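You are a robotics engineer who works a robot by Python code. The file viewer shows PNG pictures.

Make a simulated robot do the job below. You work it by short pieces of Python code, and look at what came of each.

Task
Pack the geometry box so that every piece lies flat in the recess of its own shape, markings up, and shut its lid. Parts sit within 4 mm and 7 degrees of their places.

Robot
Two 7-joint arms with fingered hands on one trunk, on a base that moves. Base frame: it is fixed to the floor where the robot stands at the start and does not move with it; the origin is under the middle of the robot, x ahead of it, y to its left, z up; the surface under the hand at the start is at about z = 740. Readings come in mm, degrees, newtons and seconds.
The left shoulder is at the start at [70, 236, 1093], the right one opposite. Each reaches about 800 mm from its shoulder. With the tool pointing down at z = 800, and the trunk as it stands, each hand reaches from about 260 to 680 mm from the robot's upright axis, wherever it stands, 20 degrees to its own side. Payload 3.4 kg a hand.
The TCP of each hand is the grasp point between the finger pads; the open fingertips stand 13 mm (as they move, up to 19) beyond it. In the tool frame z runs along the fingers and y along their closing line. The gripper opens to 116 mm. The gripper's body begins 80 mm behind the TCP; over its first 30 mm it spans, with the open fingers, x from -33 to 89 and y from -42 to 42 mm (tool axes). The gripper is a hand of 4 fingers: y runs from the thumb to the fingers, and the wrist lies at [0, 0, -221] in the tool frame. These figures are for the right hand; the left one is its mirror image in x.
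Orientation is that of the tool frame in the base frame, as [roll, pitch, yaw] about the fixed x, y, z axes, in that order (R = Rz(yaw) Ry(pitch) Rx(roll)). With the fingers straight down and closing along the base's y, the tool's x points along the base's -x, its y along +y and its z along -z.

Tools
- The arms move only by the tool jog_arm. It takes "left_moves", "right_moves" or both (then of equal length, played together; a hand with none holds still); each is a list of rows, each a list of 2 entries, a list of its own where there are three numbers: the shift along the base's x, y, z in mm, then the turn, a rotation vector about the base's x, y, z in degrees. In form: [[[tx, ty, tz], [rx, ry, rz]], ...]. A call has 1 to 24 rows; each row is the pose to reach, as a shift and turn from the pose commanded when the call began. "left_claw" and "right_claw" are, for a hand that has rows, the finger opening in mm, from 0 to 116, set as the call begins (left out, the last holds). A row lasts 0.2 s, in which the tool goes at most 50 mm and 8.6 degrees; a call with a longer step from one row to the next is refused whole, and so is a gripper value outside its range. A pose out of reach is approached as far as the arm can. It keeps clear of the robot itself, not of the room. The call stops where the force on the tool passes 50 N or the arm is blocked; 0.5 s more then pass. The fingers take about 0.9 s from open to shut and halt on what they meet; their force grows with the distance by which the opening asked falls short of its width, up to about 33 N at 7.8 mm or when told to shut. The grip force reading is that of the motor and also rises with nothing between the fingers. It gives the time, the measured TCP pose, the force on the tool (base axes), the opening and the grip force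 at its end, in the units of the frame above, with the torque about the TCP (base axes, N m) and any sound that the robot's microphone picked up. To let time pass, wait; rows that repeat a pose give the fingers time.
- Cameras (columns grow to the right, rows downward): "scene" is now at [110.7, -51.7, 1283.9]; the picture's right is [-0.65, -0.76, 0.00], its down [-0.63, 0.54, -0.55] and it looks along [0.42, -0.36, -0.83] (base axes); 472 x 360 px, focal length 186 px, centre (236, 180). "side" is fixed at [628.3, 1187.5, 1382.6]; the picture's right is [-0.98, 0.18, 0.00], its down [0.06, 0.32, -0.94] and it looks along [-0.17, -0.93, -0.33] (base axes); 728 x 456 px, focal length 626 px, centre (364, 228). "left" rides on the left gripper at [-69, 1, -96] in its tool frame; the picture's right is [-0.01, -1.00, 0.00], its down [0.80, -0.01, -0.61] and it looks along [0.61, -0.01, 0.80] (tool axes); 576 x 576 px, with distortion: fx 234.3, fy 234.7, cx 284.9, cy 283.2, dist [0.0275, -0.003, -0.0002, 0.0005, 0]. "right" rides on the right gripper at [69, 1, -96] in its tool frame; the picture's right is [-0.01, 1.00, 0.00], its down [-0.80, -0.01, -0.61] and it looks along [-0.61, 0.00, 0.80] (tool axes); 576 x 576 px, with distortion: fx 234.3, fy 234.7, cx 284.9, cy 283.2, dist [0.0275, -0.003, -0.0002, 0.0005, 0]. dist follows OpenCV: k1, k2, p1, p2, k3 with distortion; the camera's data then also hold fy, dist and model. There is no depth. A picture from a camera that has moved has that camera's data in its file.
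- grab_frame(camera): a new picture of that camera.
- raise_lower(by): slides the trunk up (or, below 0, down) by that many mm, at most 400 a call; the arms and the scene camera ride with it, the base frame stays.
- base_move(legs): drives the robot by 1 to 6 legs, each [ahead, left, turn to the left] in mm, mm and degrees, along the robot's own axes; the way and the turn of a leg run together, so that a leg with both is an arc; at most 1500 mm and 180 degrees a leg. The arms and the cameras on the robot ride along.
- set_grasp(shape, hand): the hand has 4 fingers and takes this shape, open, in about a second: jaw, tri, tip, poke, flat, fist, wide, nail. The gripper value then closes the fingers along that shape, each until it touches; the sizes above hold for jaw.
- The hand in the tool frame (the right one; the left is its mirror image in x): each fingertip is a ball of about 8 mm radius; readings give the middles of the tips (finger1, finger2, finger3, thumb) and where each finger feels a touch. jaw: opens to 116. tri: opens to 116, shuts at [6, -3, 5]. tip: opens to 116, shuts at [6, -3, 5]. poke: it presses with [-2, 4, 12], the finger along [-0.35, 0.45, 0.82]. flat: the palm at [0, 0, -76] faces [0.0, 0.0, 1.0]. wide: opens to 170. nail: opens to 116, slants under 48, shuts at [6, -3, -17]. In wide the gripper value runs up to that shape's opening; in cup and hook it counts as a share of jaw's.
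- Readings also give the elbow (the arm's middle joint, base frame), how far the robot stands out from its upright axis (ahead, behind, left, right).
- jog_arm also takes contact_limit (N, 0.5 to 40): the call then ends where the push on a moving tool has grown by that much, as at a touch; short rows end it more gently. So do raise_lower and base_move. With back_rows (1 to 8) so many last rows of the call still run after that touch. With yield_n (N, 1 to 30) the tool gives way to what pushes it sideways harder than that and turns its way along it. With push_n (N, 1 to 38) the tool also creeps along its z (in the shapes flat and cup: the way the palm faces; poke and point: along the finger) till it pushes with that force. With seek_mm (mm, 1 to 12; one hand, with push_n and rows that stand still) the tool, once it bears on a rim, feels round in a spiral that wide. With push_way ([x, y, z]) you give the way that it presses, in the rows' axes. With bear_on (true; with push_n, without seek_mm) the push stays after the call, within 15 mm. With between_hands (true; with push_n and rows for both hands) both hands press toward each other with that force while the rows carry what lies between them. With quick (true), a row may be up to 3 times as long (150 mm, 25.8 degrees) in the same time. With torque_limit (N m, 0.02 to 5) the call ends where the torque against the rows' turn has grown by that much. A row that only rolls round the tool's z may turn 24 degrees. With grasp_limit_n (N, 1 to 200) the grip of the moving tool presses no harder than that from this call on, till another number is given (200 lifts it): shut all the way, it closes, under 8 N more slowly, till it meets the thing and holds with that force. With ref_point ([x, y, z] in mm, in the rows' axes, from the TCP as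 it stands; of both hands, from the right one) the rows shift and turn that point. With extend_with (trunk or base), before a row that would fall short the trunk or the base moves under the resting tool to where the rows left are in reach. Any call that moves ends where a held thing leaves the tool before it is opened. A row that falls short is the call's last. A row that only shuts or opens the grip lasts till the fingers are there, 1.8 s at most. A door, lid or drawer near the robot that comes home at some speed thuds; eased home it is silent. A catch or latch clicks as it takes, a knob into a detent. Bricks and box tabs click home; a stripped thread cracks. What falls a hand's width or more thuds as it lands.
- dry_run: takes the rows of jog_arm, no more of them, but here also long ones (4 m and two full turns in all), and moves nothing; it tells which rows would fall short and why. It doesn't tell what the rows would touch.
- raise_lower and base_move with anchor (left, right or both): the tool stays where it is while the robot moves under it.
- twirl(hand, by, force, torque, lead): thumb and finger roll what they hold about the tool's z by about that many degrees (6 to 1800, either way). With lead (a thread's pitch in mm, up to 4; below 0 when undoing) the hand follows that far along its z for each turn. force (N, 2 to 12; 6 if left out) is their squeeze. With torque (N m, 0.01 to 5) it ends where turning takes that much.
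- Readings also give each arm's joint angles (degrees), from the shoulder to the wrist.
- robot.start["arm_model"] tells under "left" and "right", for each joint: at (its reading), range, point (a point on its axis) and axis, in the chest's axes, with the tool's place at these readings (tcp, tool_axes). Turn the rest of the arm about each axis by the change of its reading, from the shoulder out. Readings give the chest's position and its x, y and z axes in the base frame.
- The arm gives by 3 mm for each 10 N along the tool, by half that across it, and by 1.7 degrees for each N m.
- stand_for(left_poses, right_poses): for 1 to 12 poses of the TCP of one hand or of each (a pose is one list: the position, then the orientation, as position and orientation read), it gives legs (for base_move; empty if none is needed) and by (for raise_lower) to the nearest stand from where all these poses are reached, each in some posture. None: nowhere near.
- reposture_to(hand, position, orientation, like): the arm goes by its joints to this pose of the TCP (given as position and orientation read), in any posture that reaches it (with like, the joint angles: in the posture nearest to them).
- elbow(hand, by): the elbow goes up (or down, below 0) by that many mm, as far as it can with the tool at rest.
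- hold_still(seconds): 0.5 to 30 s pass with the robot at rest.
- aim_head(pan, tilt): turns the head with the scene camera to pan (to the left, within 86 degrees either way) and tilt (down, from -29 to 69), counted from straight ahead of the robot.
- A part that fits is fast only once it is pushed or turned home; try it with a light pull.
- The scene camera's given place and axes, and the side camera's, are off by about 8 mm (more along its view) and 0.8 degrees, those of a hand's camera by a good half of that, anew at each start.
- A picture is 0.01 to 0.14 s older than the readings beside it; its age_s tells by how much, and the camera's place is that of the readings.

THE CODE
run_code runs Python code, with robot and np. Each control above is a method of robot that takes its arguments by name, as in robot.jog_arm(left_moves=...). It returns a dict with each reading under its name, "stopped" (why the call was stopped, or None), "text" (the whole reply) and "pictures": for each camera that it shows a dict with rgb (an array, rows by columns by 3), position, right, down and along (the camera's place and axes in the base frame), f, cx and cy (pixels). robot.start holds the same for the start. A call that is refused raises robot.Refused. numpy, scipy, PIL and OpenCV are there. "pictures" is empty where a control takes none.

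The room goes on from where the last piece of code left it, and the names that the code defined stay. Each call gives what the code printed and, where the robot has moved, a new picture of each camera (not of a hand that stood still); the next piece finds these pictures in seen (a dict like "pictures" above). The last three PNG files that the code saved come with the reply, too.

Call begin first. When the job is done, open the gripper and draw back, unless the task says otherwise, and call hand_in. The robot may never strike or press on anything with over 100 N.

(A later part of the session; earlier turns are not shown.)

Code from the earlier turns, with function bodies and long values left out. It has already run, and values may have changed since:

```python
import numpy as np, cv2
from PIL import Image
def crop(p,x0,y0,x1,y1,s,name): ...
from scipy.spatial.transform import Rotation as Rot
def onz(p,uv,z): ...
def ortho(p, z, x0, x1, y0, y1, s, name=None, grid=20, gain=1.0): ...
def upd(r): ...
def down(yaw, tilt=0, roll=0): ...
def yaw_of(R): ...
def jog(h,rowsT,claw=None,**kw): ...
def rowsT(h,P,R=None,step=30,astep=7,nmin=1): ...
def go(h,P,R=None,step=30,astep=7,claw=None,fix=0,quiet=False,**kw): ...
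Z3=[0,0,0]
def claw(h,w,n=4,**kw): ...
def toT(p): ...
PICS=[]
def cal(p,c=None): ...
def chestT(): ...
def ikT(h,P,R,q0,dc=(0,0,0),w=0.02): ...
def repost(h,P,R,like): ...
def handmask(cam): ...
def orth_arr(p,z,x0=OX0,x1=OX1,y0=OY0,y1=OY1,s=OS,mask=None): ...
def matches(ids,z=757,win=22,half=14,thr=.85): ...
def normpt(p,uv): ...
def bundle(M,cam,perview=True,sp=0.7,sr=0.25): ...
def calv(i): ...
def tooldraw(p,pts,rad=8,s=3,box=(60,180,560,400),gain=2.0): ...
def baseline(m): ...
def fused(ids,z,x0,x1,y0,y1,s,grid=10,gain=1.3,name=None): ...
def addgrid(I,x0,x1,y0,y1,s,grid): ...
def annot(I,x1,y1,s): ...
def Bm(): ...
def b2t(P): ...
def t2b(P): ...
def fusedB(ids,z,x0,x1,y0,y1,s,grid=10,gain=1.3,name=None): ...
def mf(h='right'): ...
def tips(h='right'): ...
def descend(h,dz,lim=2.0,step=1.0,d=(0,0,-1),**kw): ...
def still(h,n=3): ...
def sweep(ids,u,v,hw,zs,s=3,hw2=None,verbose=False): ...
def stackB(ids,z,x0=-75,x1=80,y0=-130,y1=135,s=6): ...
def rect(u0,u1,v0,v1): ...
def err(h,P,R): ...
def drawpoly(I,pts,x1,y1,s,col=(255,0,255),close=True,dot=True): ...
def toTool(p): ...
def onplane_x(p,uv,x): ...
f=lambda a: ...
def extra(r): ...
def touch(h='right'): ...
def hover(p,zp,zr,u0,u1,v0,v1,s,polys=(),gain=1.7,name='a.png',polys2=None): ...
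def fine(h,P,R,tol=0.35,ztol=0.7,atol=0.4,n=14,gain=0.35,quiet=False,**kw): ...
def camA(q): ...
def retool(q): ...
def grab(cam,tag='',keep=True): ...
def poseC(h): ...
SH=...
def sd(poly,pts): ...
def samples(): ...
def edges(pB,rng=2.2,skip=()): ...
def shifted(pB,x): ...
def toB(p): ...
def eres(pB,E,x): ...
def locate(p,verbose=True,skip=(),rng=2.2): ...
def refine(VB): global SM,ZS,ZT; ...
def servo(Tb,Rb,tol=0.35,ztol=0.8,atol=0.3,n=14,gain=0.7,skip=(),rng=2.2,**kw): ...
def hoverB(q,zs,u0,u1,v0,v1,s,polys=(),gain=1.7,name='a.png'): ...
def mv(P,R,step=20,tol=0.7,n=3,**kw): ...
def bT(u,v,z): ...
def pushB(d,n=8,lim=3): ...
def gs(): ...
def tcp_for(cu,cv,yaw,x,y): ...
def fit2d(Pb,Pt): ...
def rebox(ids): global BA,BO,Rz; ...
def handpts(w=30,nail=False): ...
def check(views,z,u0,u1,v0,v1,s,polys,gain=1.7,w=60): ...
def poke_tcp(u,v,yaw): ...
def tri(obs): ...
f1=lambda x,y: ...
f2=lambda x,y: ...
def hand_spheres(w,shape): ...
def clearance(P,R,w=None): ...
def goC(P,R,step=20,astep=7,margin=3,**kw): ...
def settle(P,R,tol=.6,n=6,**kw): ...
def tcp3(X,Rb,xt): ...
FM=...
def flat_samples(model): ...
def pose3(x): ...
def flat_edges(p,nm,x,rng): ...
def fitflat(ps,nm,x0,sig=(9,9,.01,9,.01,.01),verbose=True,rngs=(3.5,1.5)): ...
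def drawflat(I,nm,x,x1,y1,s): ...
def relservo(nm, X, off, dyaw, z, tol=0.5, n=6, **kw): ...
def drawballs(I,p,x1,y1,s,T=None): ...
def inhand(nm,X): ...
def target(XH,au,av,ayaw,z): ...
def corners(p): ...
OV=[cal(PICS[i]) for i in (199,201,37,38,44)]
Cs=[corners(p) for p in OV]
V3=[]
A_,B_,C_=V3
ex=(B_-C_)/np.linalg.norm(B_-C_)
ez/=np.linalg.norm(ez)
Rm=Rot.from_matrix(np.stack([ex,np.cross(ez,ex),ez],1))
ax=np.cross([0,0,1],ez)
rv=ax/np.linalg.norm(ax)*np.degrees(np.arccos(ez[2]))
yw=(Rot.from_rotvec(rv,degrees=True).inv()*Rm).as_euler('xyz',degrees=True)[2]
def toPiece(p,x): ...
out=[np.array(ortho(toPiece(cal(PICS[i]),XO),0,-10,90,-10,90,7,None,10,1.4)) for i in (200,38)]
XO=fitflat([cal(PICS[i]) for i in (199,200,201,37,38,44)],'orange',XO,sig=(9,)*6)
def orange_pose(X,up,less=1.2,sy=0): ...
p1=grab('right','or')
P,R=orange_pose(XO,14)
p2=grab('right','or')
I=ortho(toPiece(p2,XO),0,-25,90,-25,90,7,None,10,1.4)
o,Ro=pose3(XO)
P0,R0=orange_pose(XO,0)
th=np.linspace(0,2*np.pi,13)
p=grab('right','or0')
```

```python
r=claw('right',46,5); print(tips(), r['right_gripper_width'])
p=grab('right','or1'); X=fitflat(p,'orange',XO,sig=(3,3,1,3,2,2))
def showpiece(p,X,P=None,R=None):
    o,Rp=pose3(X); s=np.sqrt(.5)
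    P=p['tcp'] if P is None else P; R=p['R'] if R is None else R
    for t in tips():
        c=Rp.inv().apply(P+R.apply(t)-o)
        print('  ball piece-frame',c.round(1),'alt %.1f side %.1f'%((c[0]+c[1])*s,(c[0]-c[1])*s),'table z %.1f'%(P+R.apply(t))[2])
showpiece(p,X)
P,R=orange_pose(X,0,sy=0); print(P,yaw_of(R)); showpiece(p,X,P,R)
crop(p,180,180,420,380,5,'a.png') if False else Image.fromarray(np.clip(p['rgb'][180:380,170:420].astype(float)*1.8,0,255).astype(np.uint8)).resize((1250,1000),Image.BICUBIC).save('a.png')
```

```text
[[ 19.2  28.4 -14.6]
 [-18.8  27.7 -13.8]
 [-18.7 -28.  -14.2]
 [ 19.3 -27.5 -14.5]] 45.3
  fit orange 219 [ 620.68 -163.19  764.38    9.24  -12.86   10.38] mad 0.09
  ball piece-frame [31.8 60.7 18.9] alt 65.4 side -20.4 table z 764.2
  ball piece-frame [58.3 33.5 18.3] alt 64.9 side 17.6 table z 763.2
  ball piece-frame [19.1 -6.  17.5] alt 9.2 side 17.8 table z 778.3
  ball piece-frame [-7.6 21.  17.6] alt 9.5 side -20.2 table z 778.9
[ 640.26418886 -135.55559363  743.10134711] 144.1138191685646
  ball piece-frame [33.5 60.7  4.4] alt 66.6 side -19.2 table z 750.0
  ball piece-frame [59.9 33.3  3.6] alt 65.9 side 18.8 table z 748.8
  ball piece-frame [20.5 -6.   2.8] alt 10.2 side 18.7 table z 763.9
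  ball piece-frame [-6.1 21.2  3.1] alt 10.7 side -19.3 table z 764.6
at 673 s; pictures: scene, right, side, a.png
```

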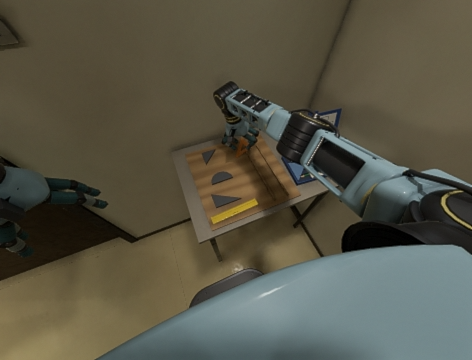

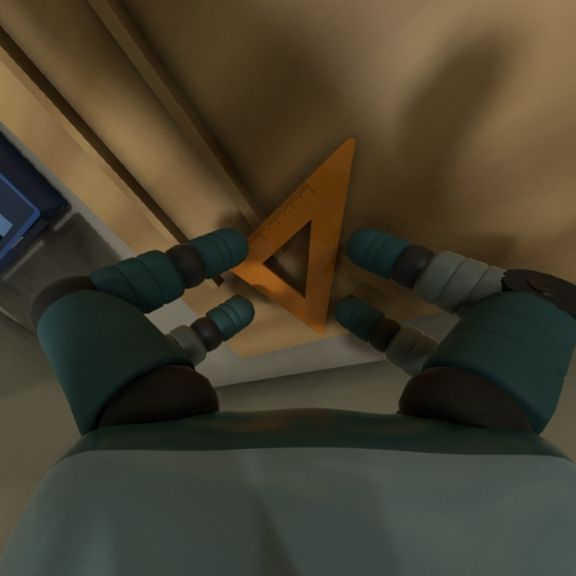

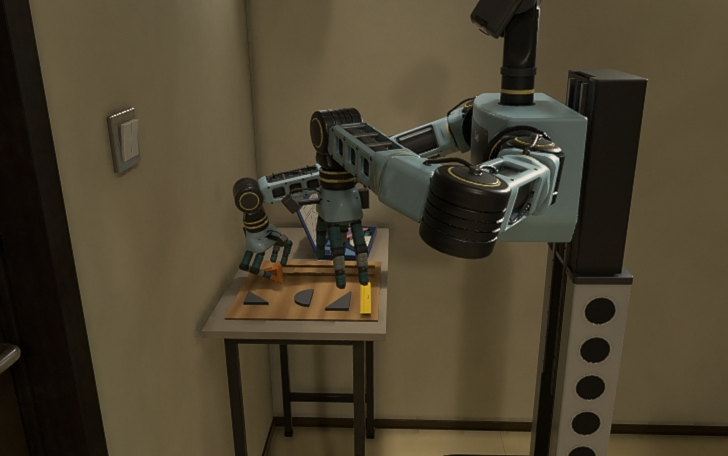

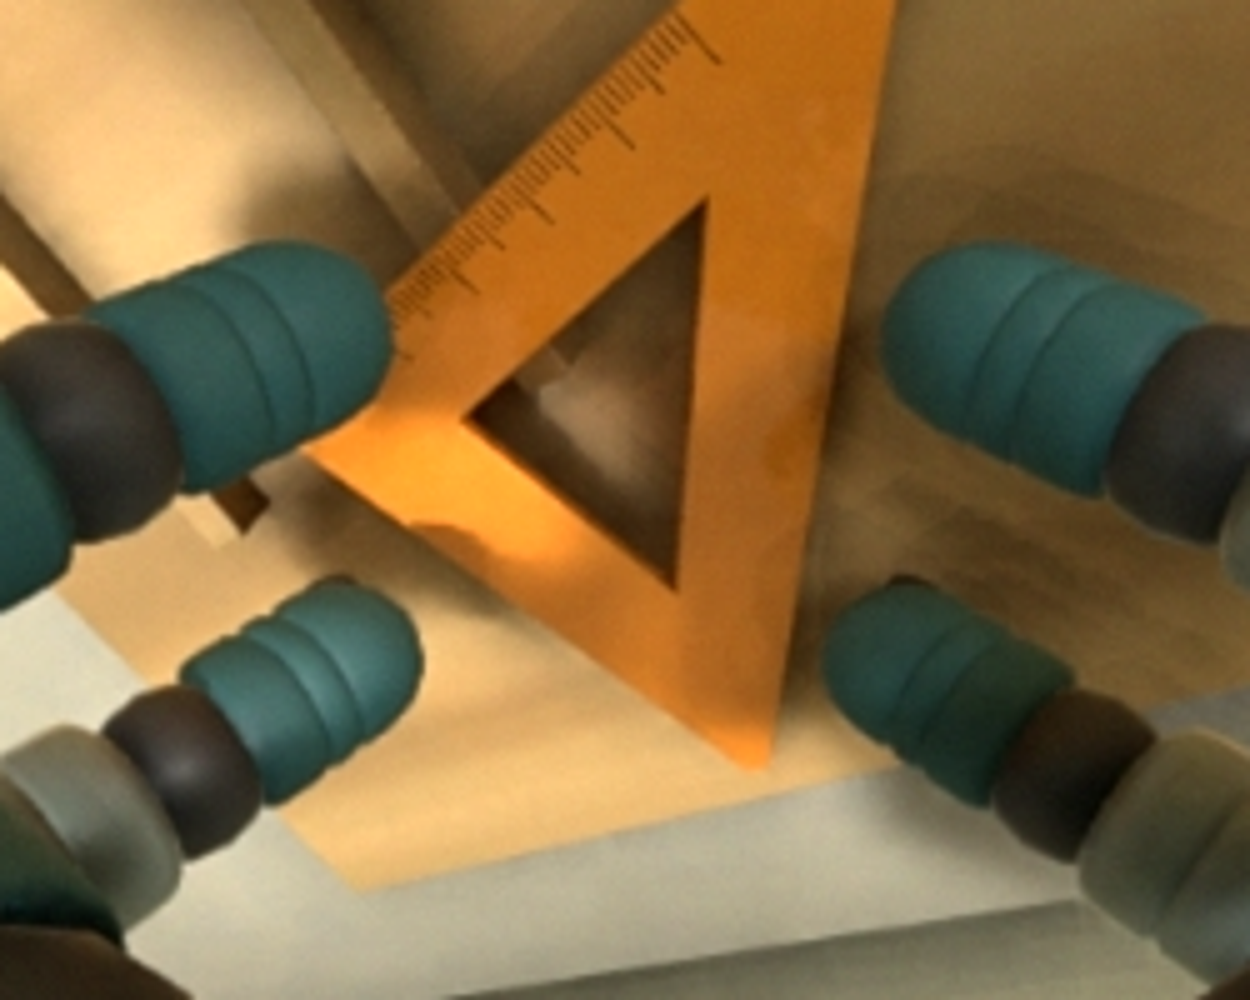

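```python
XO=X.copy()
P,R=orange_pose(XO,11,sy=-1.3)
settle(P,R,tol=.6,n=6)
p=grab('right','or2'); X=fitflat(p,'orange',XO,sig=(3,3,1,3,2,2)); showpiece(p,X)
d=R.apply([0,0,1])
r=descend('right',9,1.2,step=.5,d=d); print(r['stopped'],mf(),touch())
p=grab('right','or3'); X=fitflat(p,'orange',XO,sig=(3,3,1,3,2,2)); showpiece(p,X)
def zoom(p,name='a.png',x0=170,x1=420,y0=180,y1=380,s=5,g=1.8):
    Image.fromarray(np.clip(p['rgb'][y0:y1,x0:x1].astype(float)*g,0,255).astype(np.uint8)).resize(((x1-x0)*s,(y1-y0)*s),Image.BICUBIC).save(name)
zoom(p)
```

```text
settle [[-0.1, -1.7, -3.3], [0.8, 1.3, -2.5], [0.2, 0.6, -0.8], [0.7, 0.9, 1.4], [0.5, -0.6, -1.7], [0.3, 0.1, -0.2]]
  fit orange 218 [ 620.79 -165.13  764.66    9.21  -12.87   10.41] mad 0.10
  ball piece-frame [32.3 61.6 15.6] alt 66.4 side -20.7 table z 761.0
  ball piece-frame [58.7 34.1 14.9] alt 65.6 side 17.3 table z 760.0
  ball piece-frame [19.1 -5.1 14.3] alt 9.9 side 17.1 table z 775.3
  ball piece-frame [-7.4 22.2 14.4] alt 10.5 side -20.9 table z 775.8
  > stopped in row 13 (right hand): the force on the tool changed by as much as was asked; the commanded pose now lies on the row's line, as far along as the tool got
stopped in row 13 (right hand): the force on the tool changed by as much as was asked; the commanded pose now lies on the row's line, as far along as the tool got [0.66 0.67 1.  ] ['right_touch: [-, [-22.8, 26.6, -5.1], -, -]']
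  fit orange 212 [ 620.16 -164.89  763.88    9.22  -13.21   10.38] mad 0.09
  ball piece-frame [32.9 61.3 10.4] alt 66.6 side -20.1 table z 754.9
  ball piece-frame [59.2 33.9  9.7] alt 65.9 side 17.9 table z 753.9
  ball piece-frame [19.7 -5.3  8.7] alt 10.2 side 17.6 table z 769.1
  ball piece-frame [-6.8 22.   9. ] alt 10.8 side -20.4 table z 769.6
at 681 s; pictures: scene, right, side, a.png
```

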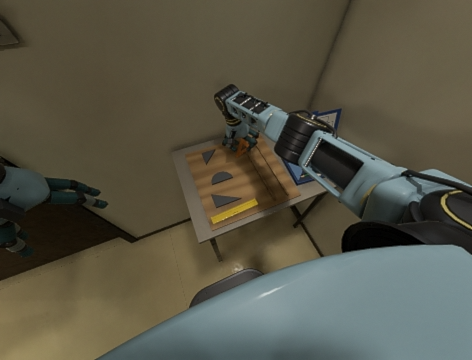

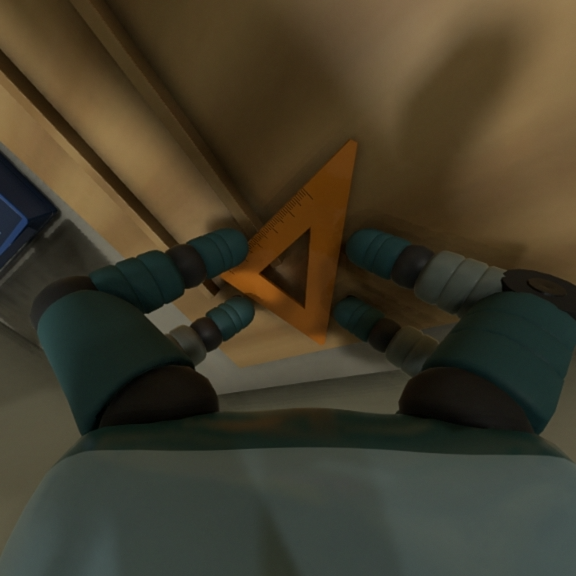

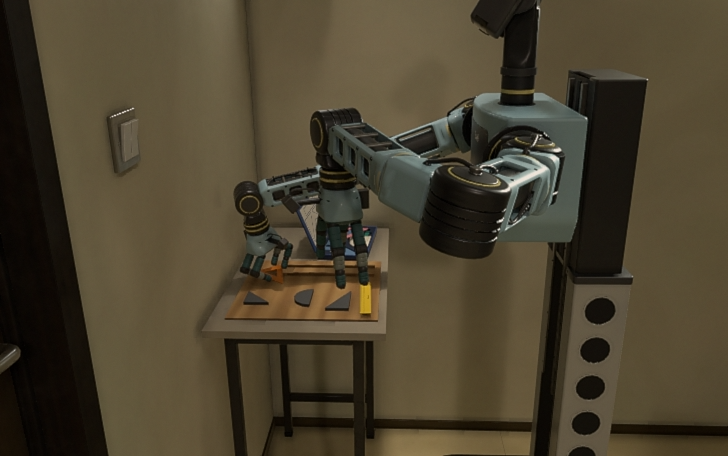

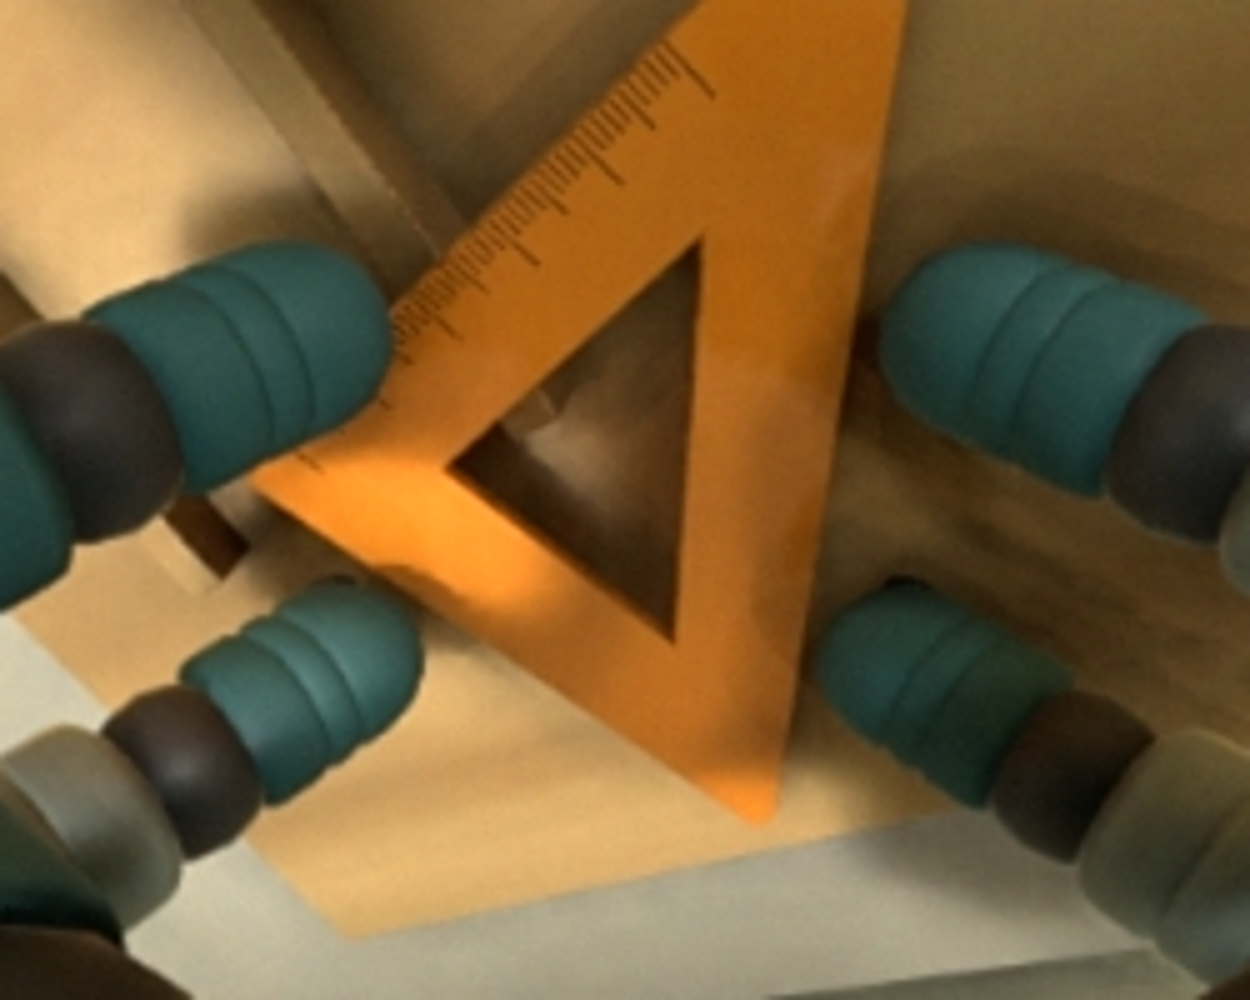

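```python
o,Rp=pose3(X); s2=np.sqrt(.5)
alt=Rp.apply([s2,s2,0]); alt[2]=0; alt/=np.linalg.norm(alt); side=Rp.apply([s2,-s2,0])
r=jog('right',[[-1.3*alt+1.0*side+[0,0,.5],Z3]]*3,40.5,grasp_limit_n=5); print(r['right_gripper_width'],mf(),touch())
r=descend('right',4,1.5,step=.4,d=(0,0,-1)); print(mf(),touch()); print(tips())
p=grab('right','or4'); X=fitflat(p,'orange',X,sig=(3,3,1,3,2,2)); showpiece(p,X)
zoom(p)
```

```text
40.5 [-0.06  0.57 -0.32] []
  > stopped in row 10 (right hand): the force on the tool changed by as much as was asked; the commanded pose now lies on the row's line, as far along as the tool got
[0.39 0.09 0.4 ] ['right_touch: [-, [-23.7, 24.5, -5.7], -, -]']
[[ 18.6  26.1 -14.9]
 [-19.2  26.3 -16.4]
 [-18.4 -25.7 -15.7]
 [ 20.  -26.3 -16. ]]
  fit orange 207 [ 621.24 -164.19  765.53    9.26  -13.04   10.36] mad 0.09
  ball piece-frame [32.4 58.7  8.6] alt 64.4 side -18.6 table z 755.6
  ball piece-frame [59.1 32.  10.1] alt 64.5 side 19.2 table z 756.5
  ball piece-frame [21.7 -4.   8.3] alt 12.5 side 18.2 table z 769.6
  ball piece-frame [-5.8 22.8  8.5] alt 12.0 side -20.2 table z 770.5
at 684 s; pictures: scene, right, side, a.png
```

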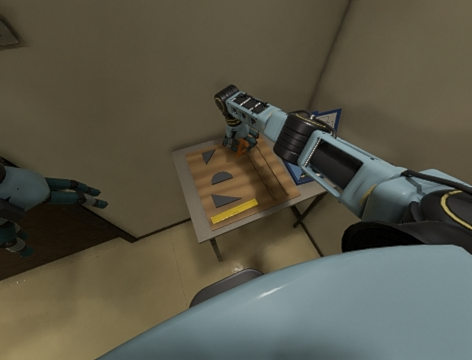

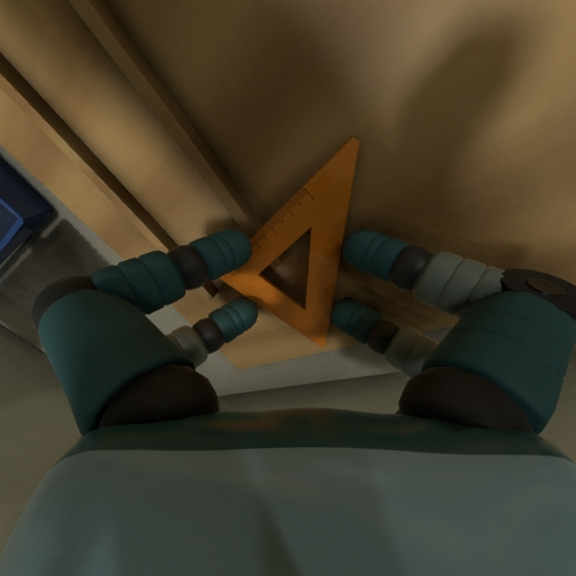

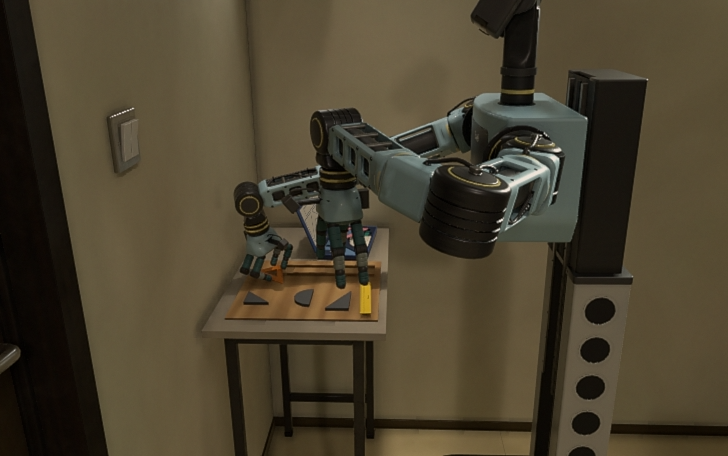

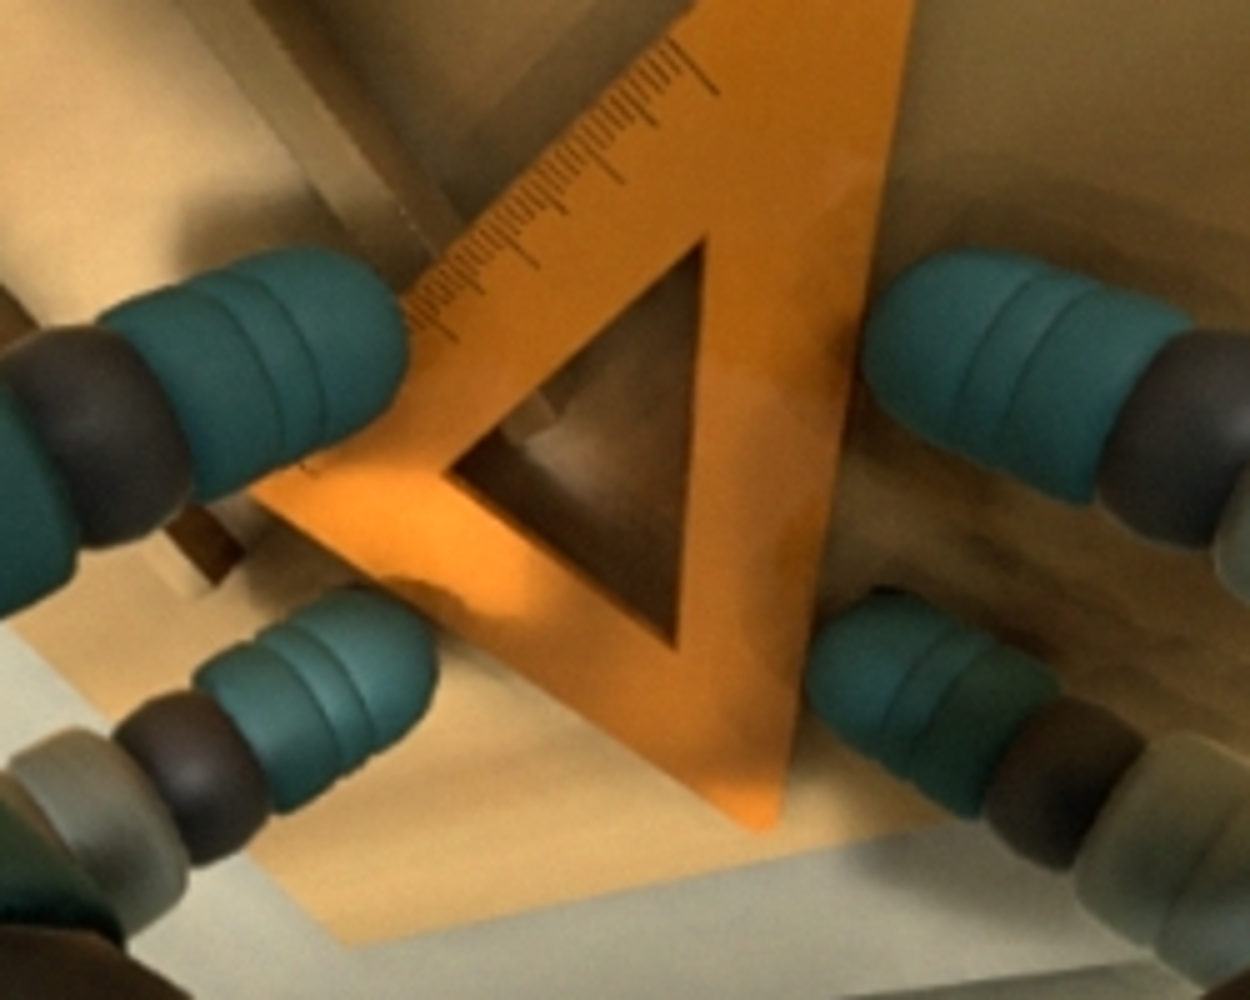

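```python
o,Rp=pose3(X); print('hyp slope',np.degrees(Rp.apply([s2,-s2,0])[2]),'tool x slope',np.degrees(p['R'].apply([1,0,0])[2]))
dn=list(map(float,[0,0,-1]))
r=jog('right',[[Z3,Z3]]*5,None,push_n=3,push_way=dn); print(mf(),touch())
p=grab('right','or5'); X=fitflat(p,'orange',X,sig=(3,3,1,3,2,2)); showpiece(p,X)
r=jog('right',[[Z3,Z3]]*4,36.5,grasp_limit_n=5); print(r['right_gripper_width'],mf(),touch())
r=jog('right',[[Z3,Z3]]*5,None,push_n=3,push_way=dn); print(mf(),touch())
p=grab('right','or6'); X=fitflat(p,'orange',X,sig=(3,3,1,3,2,2)); showpiece(p,X)
zoom(p)
```

```text
hyp slope -0.7852471524190104 tool x slope 0.6679235422174136
[0.73 0.31 1.88] ['right_touch: [[14.2, 24.4, -6.4], [-21.6, 24.0, -7.3], -, -]']
  fit orange 211 [ 619.39 -164.19  764.13    9.18  -13.11   10.38] mad 0.09
  ball piece-frame [31.9 58.4  9. ] alt 63.8 side -18.7 table z 754.7
  ball piece-frame [59.  32.1  9.8] alt 64.4 side 19.1 table z 754.8
  ball piece-frame [21.6 -4.   7.8] alt 12.5 side 18.2 table z 767.8
  ball piece-frame [-5.9 22.7  8. ] alt 11.9 side -20.2 table z 768.6
37.4 [0.05 0.03 0.59] ['right_touch: [-, [-23.1, 23.9, -7.2], -, -]']
[0.47 0.04 1.6 ] ['right_touch: [[13.3, 24.0, -8.4], [-22.1, 24.3, -7.7], -, -]']
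  fit orange 198 [ 619.8  -163.3   763.53    8.73  -12.36   10.08] mad 0.09
  ball piece-frame [30.9 56.5  7.3] alt 61.8 side -18.1 table z 753.9
  ball piece-frame [57.8 31.3  7.8] alt 63.0 side 18.8 table z 753.5
  ball piece-frame [22.6 -4.8  7.4] alt 12.6 side 19.4 table z 767.0
  ball piece-frame [-6.2 21.7  6.4] alt 11.0 side -19.7 table z 767.0
at 688 s; pictures: scene, right, side, a.png
```

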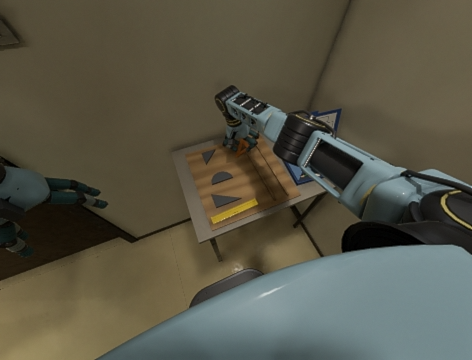

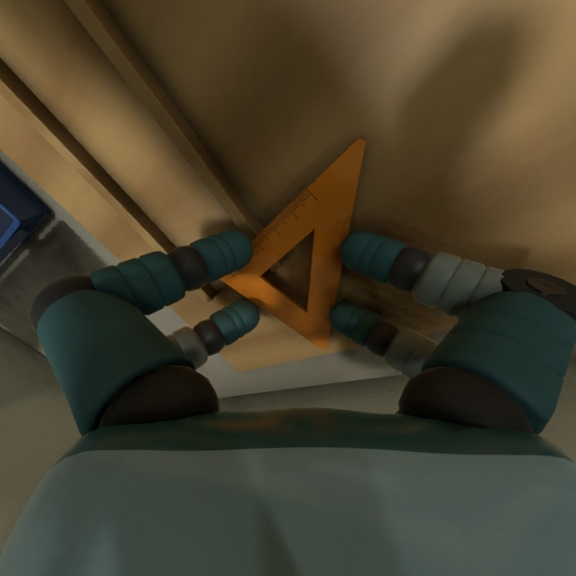

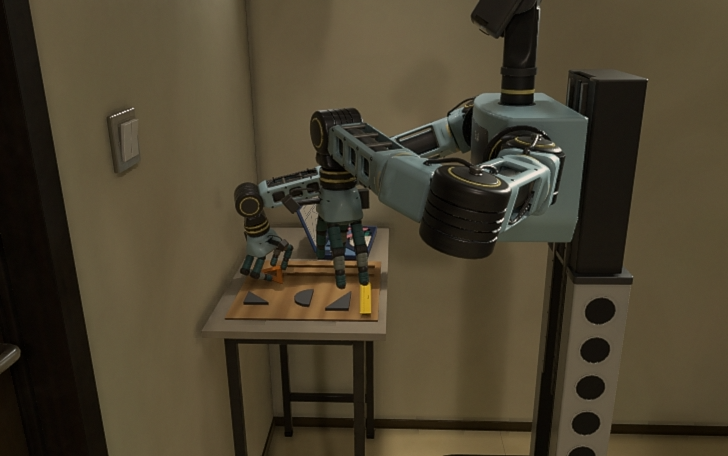

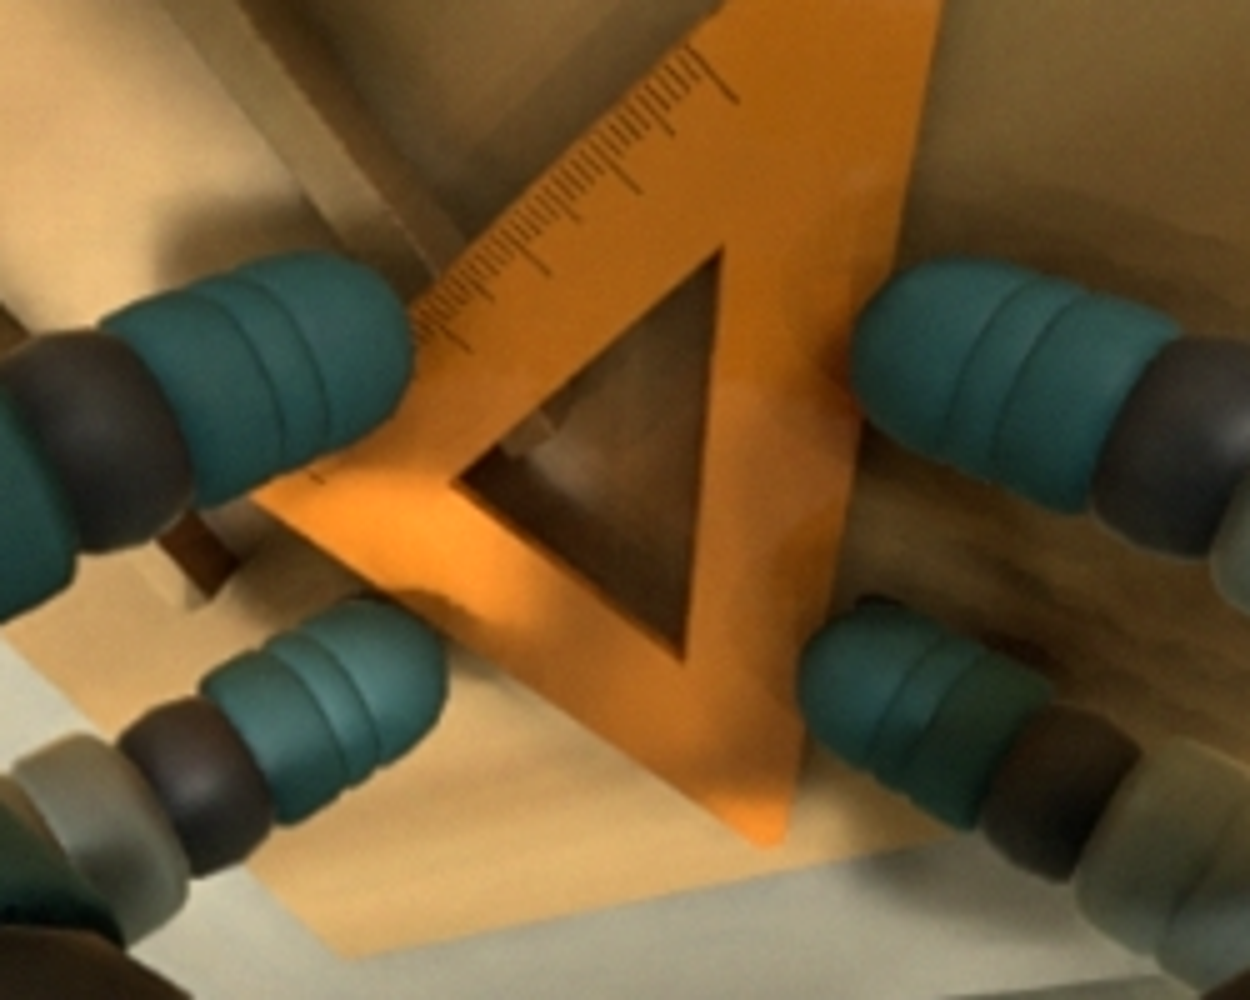

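```python
r=jog('right',[[Z3,Z3]]*6,0,grasp_limit_n=5,push_n=3,push_way=dn); print(r['right_gripper_width'],mf(),touch()); print(r['text'][:900])
p=grab('right','or7'); X=fitflat(p,'orange',X,sig=(3,3,1,3,2,2)); showpiece(p,X); print(tips())
zoom(p)
```

```text
20.6 [-2.07 -2.42  6.46] ['right_touch: [[20.8, 27.8, -6.0], [-18.1, 26.9, -5.3], [-15.5, -14.8, -6.1], [14.4, -15.6, -5.9]]']
time: 690.1
left_position: [490.8, 239.3, 981.2]
left_orientation: [-179.9, -0.5, -172.9]
left_ft_force: [-0.1, -0.5, 0.0]
left_mean force: [0.03, -0.06, -0.08]
left_ft_torque: [-0.03, 0.0, -0.01]
left_gripper_width: 115.9
left_gripper_force: 0.1
left_shape: jaw
left_fingertips: [[-19.2, 65.4, 4.8], [19.2, 65.8, 5.3], [19.0, -65.5, 4.5], [-18.6, -66.4, 5.0]]
left_joint angles: [96.4, 68.4, -83.4, 128.6, -79.9, 98.2, -8.8]
left_elbow: [383.2, 523.1, 1156.3]
right_position: [590.1, -284.2, 748.3]
right_orientation: [-164.9, -0.5, 130.4]
right_ft_force: [-3.8, -3.2, 10.3]
right_mean force: [-2.58, -1.87, 6.46]
right_ft_torque: [0.18, -0.19, 0.0]
right_gripper_width: 20.6
right_gripper_force: 0.0
right_shape: nail
right_fingertips: [[18.4, 27.4, -13.5], [-19.7, 28.1, -13.8], [-18.8, -16.7, -13.4], [19.0, -16.6, -12.8]]
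right_touch: [[20.8, 27.8, -6.0], [-18.1, 26.9, -5.3], [-15.5, -14.8, -6.
  fit orange 96 [ 617.   -163.39  762.11    7.82  -13.49   10.33] mad 0.15
  ball piece-frame [33.5 56.  11.5] alt 63.3 side -15.9 table z 754.6
  ball piece-frame [61.5 30.1 11.8] alt 64.8 side 22.2 table z 754.4
  ball piece-frame [29.8 -1.5  9.9] alt 20.0 side 22.2 table z 765.7
  ball piece-frame [ 2.7 24.7  9.3] alt 19.4 side -15.6 table z 765.4
[[ 18.4  27.4 -13.5]
 [-19.7  28.1 -13.8]
 [-18.8 -16.7 -13.4]
 [ 19.  -16.6 -12.8]]
at 690 s; pictures: scene, right, side, a.png
```

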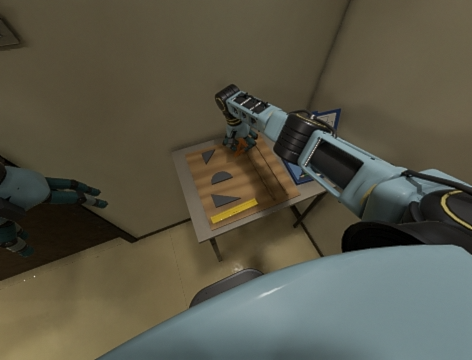

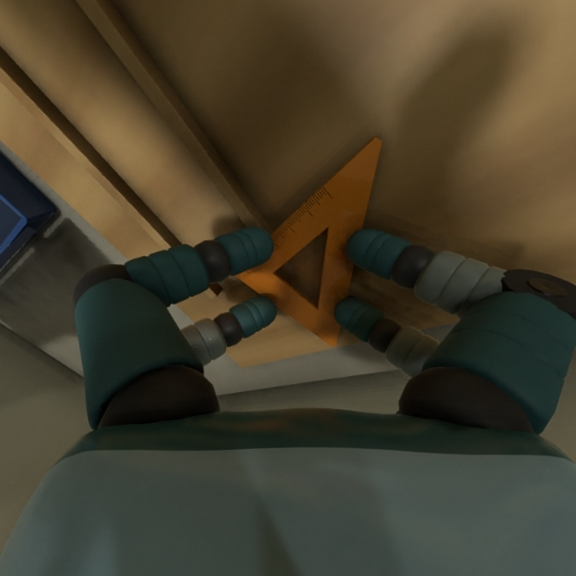

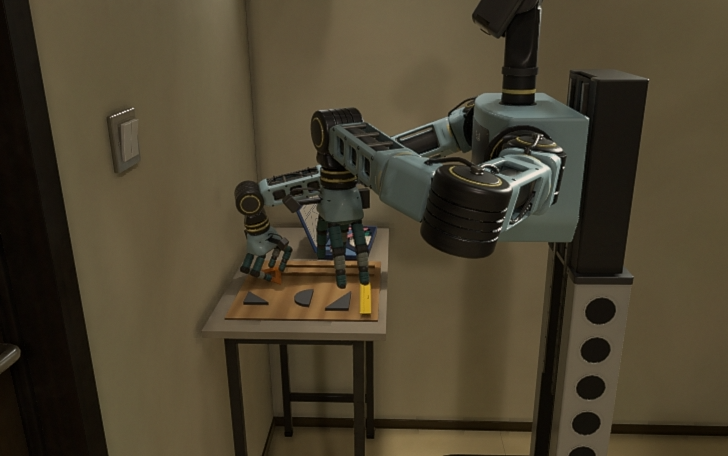

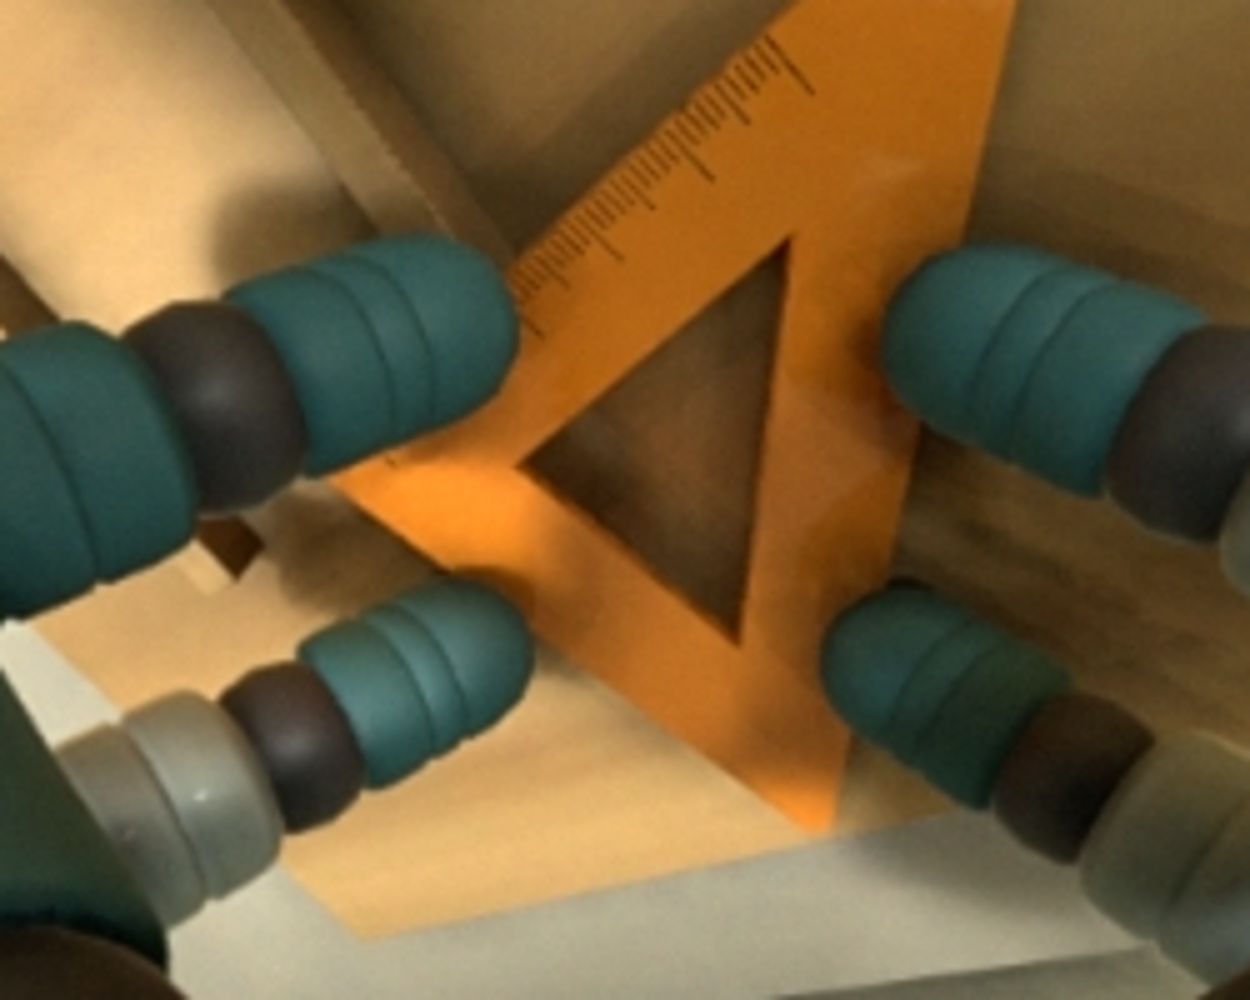

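```python
X0=np.array([619.8,-163.3,763.53,8.73,-12.36,10.08]); o,Rp=pose3(X0)
best=[]
for k in [4,6,8,10]:
    x=X0.copy(); x[:3]+=k*Rp.apply([s2,s2,0]); xx=fitflat(p,'orange',x,sig=(3,3,1,3,2,2))
X=xx; showpiece(p,X)
r=jog('right',[[[0,0,1.5*(i+1)],Z3] for i in range(4)],None); print(r['right_gripper_width'],r['right_gripper_force'],mf(),touch()); print(tips())
p=grab('right','or8'); zoom(p)
x=X.copy(); x[2]+=4; X1=fitflat(p,'orange',x,sig=(3,3,3,3,3,3)); showpiece(p,X1)
```

```text
fit orange 182 [ 623.19 -161.07  762.29    8.68  -11.19    9.21] mad 0.08
  fit orange 182 [ 623.21 -161.1   762.23    8.69  -11.15    9.16] mad 0.07
  fit orange 120 [ 624.07 -161.9   759.57   10.03   -6.36   13.97] mad 0.12
  fit orange 63 [ 628.18 -157.49  760.44   12.81  -13.74    9.82] mad 0.61
  ball piece-frame [26.1 49.6  9.8] alt 53.5 side -16.6 table z 754.6
  ball piece-frame [51.7 21.4  9.7] alt 51.7 side 21.4 table z 754.4
  ball piece-frame [17.5 -7.4  7.9] alt 7.1 side 17.6 table z 765.7
  ball piece-frame [-7.4 21.1  7.7] alt 9.7 side -20.1 table z 765.4
20.7 4.4 [-0.71 -0.89  4.1 ] ['right_touch: [[20.0, 31.6, -2.1], [-16.7, 31.1, -3.1], [-15.7, -9.6, -9.1], [14.7, -10.9, -9.1]]']
[[ 19.4  31.8 -10.5]
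 [-18.6  30.2 -11.3]
 [-19.1 -11.6 -14.9]
 [ 18.3 -12.1 -14.1]]
  fit orange 181 [ 628.18 -156.9   768.92    9.01  -16.48   13.52] mad 0.09
  ball piece-frame [27.  54.8  6.6] alt 57.8 side -19.6 table z 754.5
  ball piece-frame [52.7 26.7  7.7] alt 56.1 side 18.4 table z 755.3
  ball piece-frame [23.3 -3.3  6.9] alt 14.2 side 18.8 table z 769.8
  ball piece-frame [-3.4 22.9  5.6] alt 13.8 side -18.6 table z 769.5
at 691 s; pictures: scene, right, side, a.png
```

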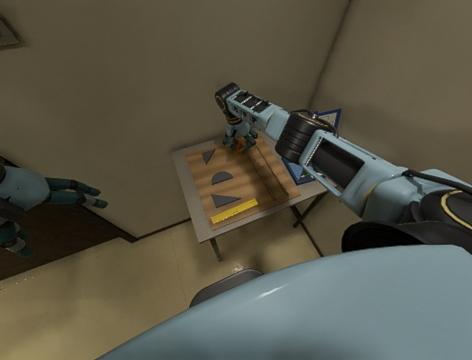

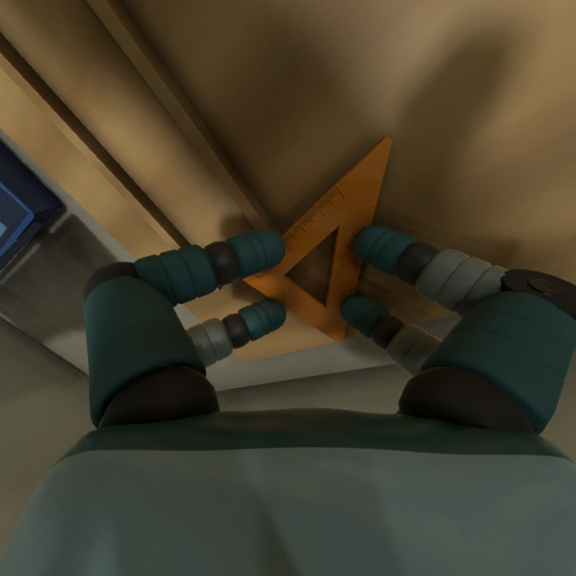

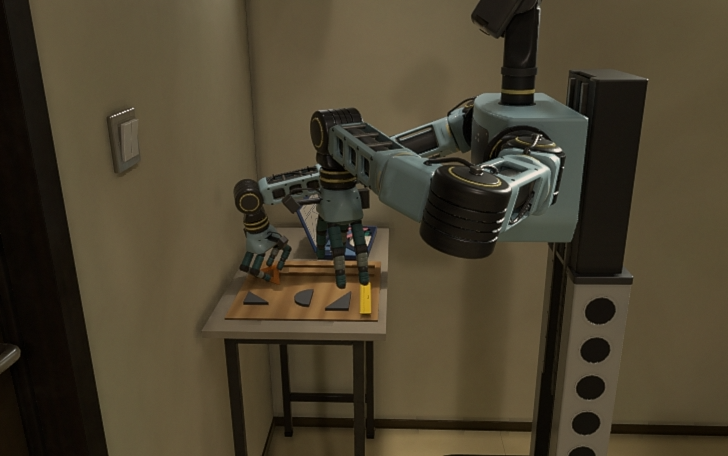

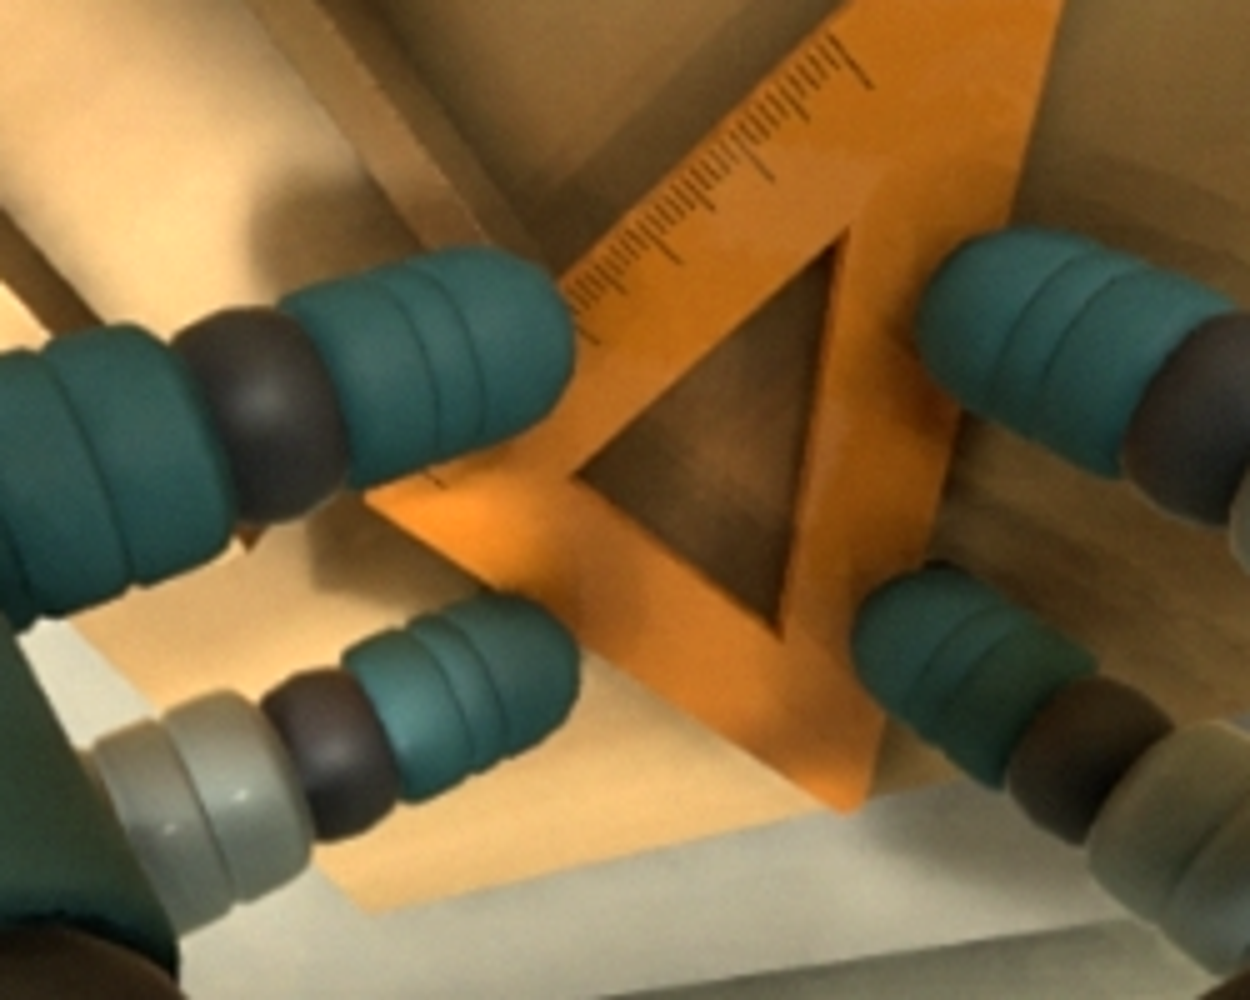

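```python
for k in range(3):
    r=jog('right',[[[0,0,1.5*(i+1)],Z3] for i in range(2)],None); print(r['stopped'],r['right_gripper_width'],r['right_gripper_force'],mf(),touch()); print(tips().tolist())
    p=grab('right','or9'); X1[2]+=3; X1=fitflat(p,'orange',X1,sig=(3,3,3,3,3,3)); showpiece(p,X1)
    if r['stopped']: break
zoom(p)
```

```text
None 20.7 4.9 [-0.08 -0.53 -0.1 ] ['right_touch: [[19.8, 31.5, -1.5], [-16.5, 31.6, -2.2], [-15.3, -10.1, -8.8], [15.4, -10.9, -9.0]]']
[[19.4, 31.8, -10.5], [-19.4, 32.2, -11.4], [-19.3, -10.4, -16.8], [18.4, -12.1, -15.9]]
  fit orange 187 [ 626.53 -154.53  771.94    9.15  -16.69   14.19] mad 0.11
  ball piece-frame [26.8 54.4  6.4] alt 57.5 side -19.5 table z 757.1
  ball piece-frame [54.4 27.1  8. ] alt 57.6 side 19.3 table z 757.4
  ball piece-frame [23.8 -3.   8.6] alt 14.7 side 19.0 table z 773.9
  ball piece-frame [-3.8 22.6  6.8] alt 13.2 side -18.7 table z 773.9
None 20.7 4.8 [ 1.08 -1.08  0.3 ] ['right_touch: [[20.5, 32.2, -2.0], [-16.7, 31.8, -2.5], [-15.2, -10.1, -9.3], [15.1, -11.5, -8.8]]']
[[19.4, 31.8, -10.5], [-19.4, 32.2, -11.4], [-19.3, -10.4, -16.8], [18.4, -12.1, -15.9]]
  fit orange 189 [ 627.79 -154.38  774.47    9.02  -16.78   14.48] mad 0.17
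  ball piece-frame [26.8 54.4  6.5] alt 57.4 side -19.5 table z 759.5
  ball piece-frame [54.4 27.1  8.2] alt 57.7 side 19.3 table z 759.7
  ball piece-frame [23.9 -3.1  8.5] alt 14.7 side 19.2 table z 776.2
  ball piece-frame [-3.8 22.4  6.7] alt 13.2 side -18.5 table z 776.3
None 20.7 5.3 [ 0.26 -0.25 -0.2 ] ['right_touch: [[20.2, 31.8, -1.2], [-16.5, 31.6, -1.7], [-14.6, -10.0, -10.1], [15.1, -10.9, -8.6]]']
[[19.4, 31.8, -10.5], [-19.4, 32.2, -11.4], [-19.3, -10.4, -16.8], [18.4, -12.1, -15.9]]
  fit orange 189 [ 627.82 -153.31  778.09    9.04  -16.72   14.49] mad 0.17
  ball piece-frame [26.9 54.4  6.3] alt 57.5 side -19.4 table z 763.0
  ball piece-frame [54.5 27.1  8.1] alt 57.7 side 19.4 table z 763.3
  ball piece-frame [24.  -3.1  8.6] alt 14.8 side 19.1 table z 779.9
  ball piece-frame [-3.7 22.5  6.6] alt 13.3 side -18.5 table z 779.9
at 694 s; pictures: scene, right, side, a.png
```

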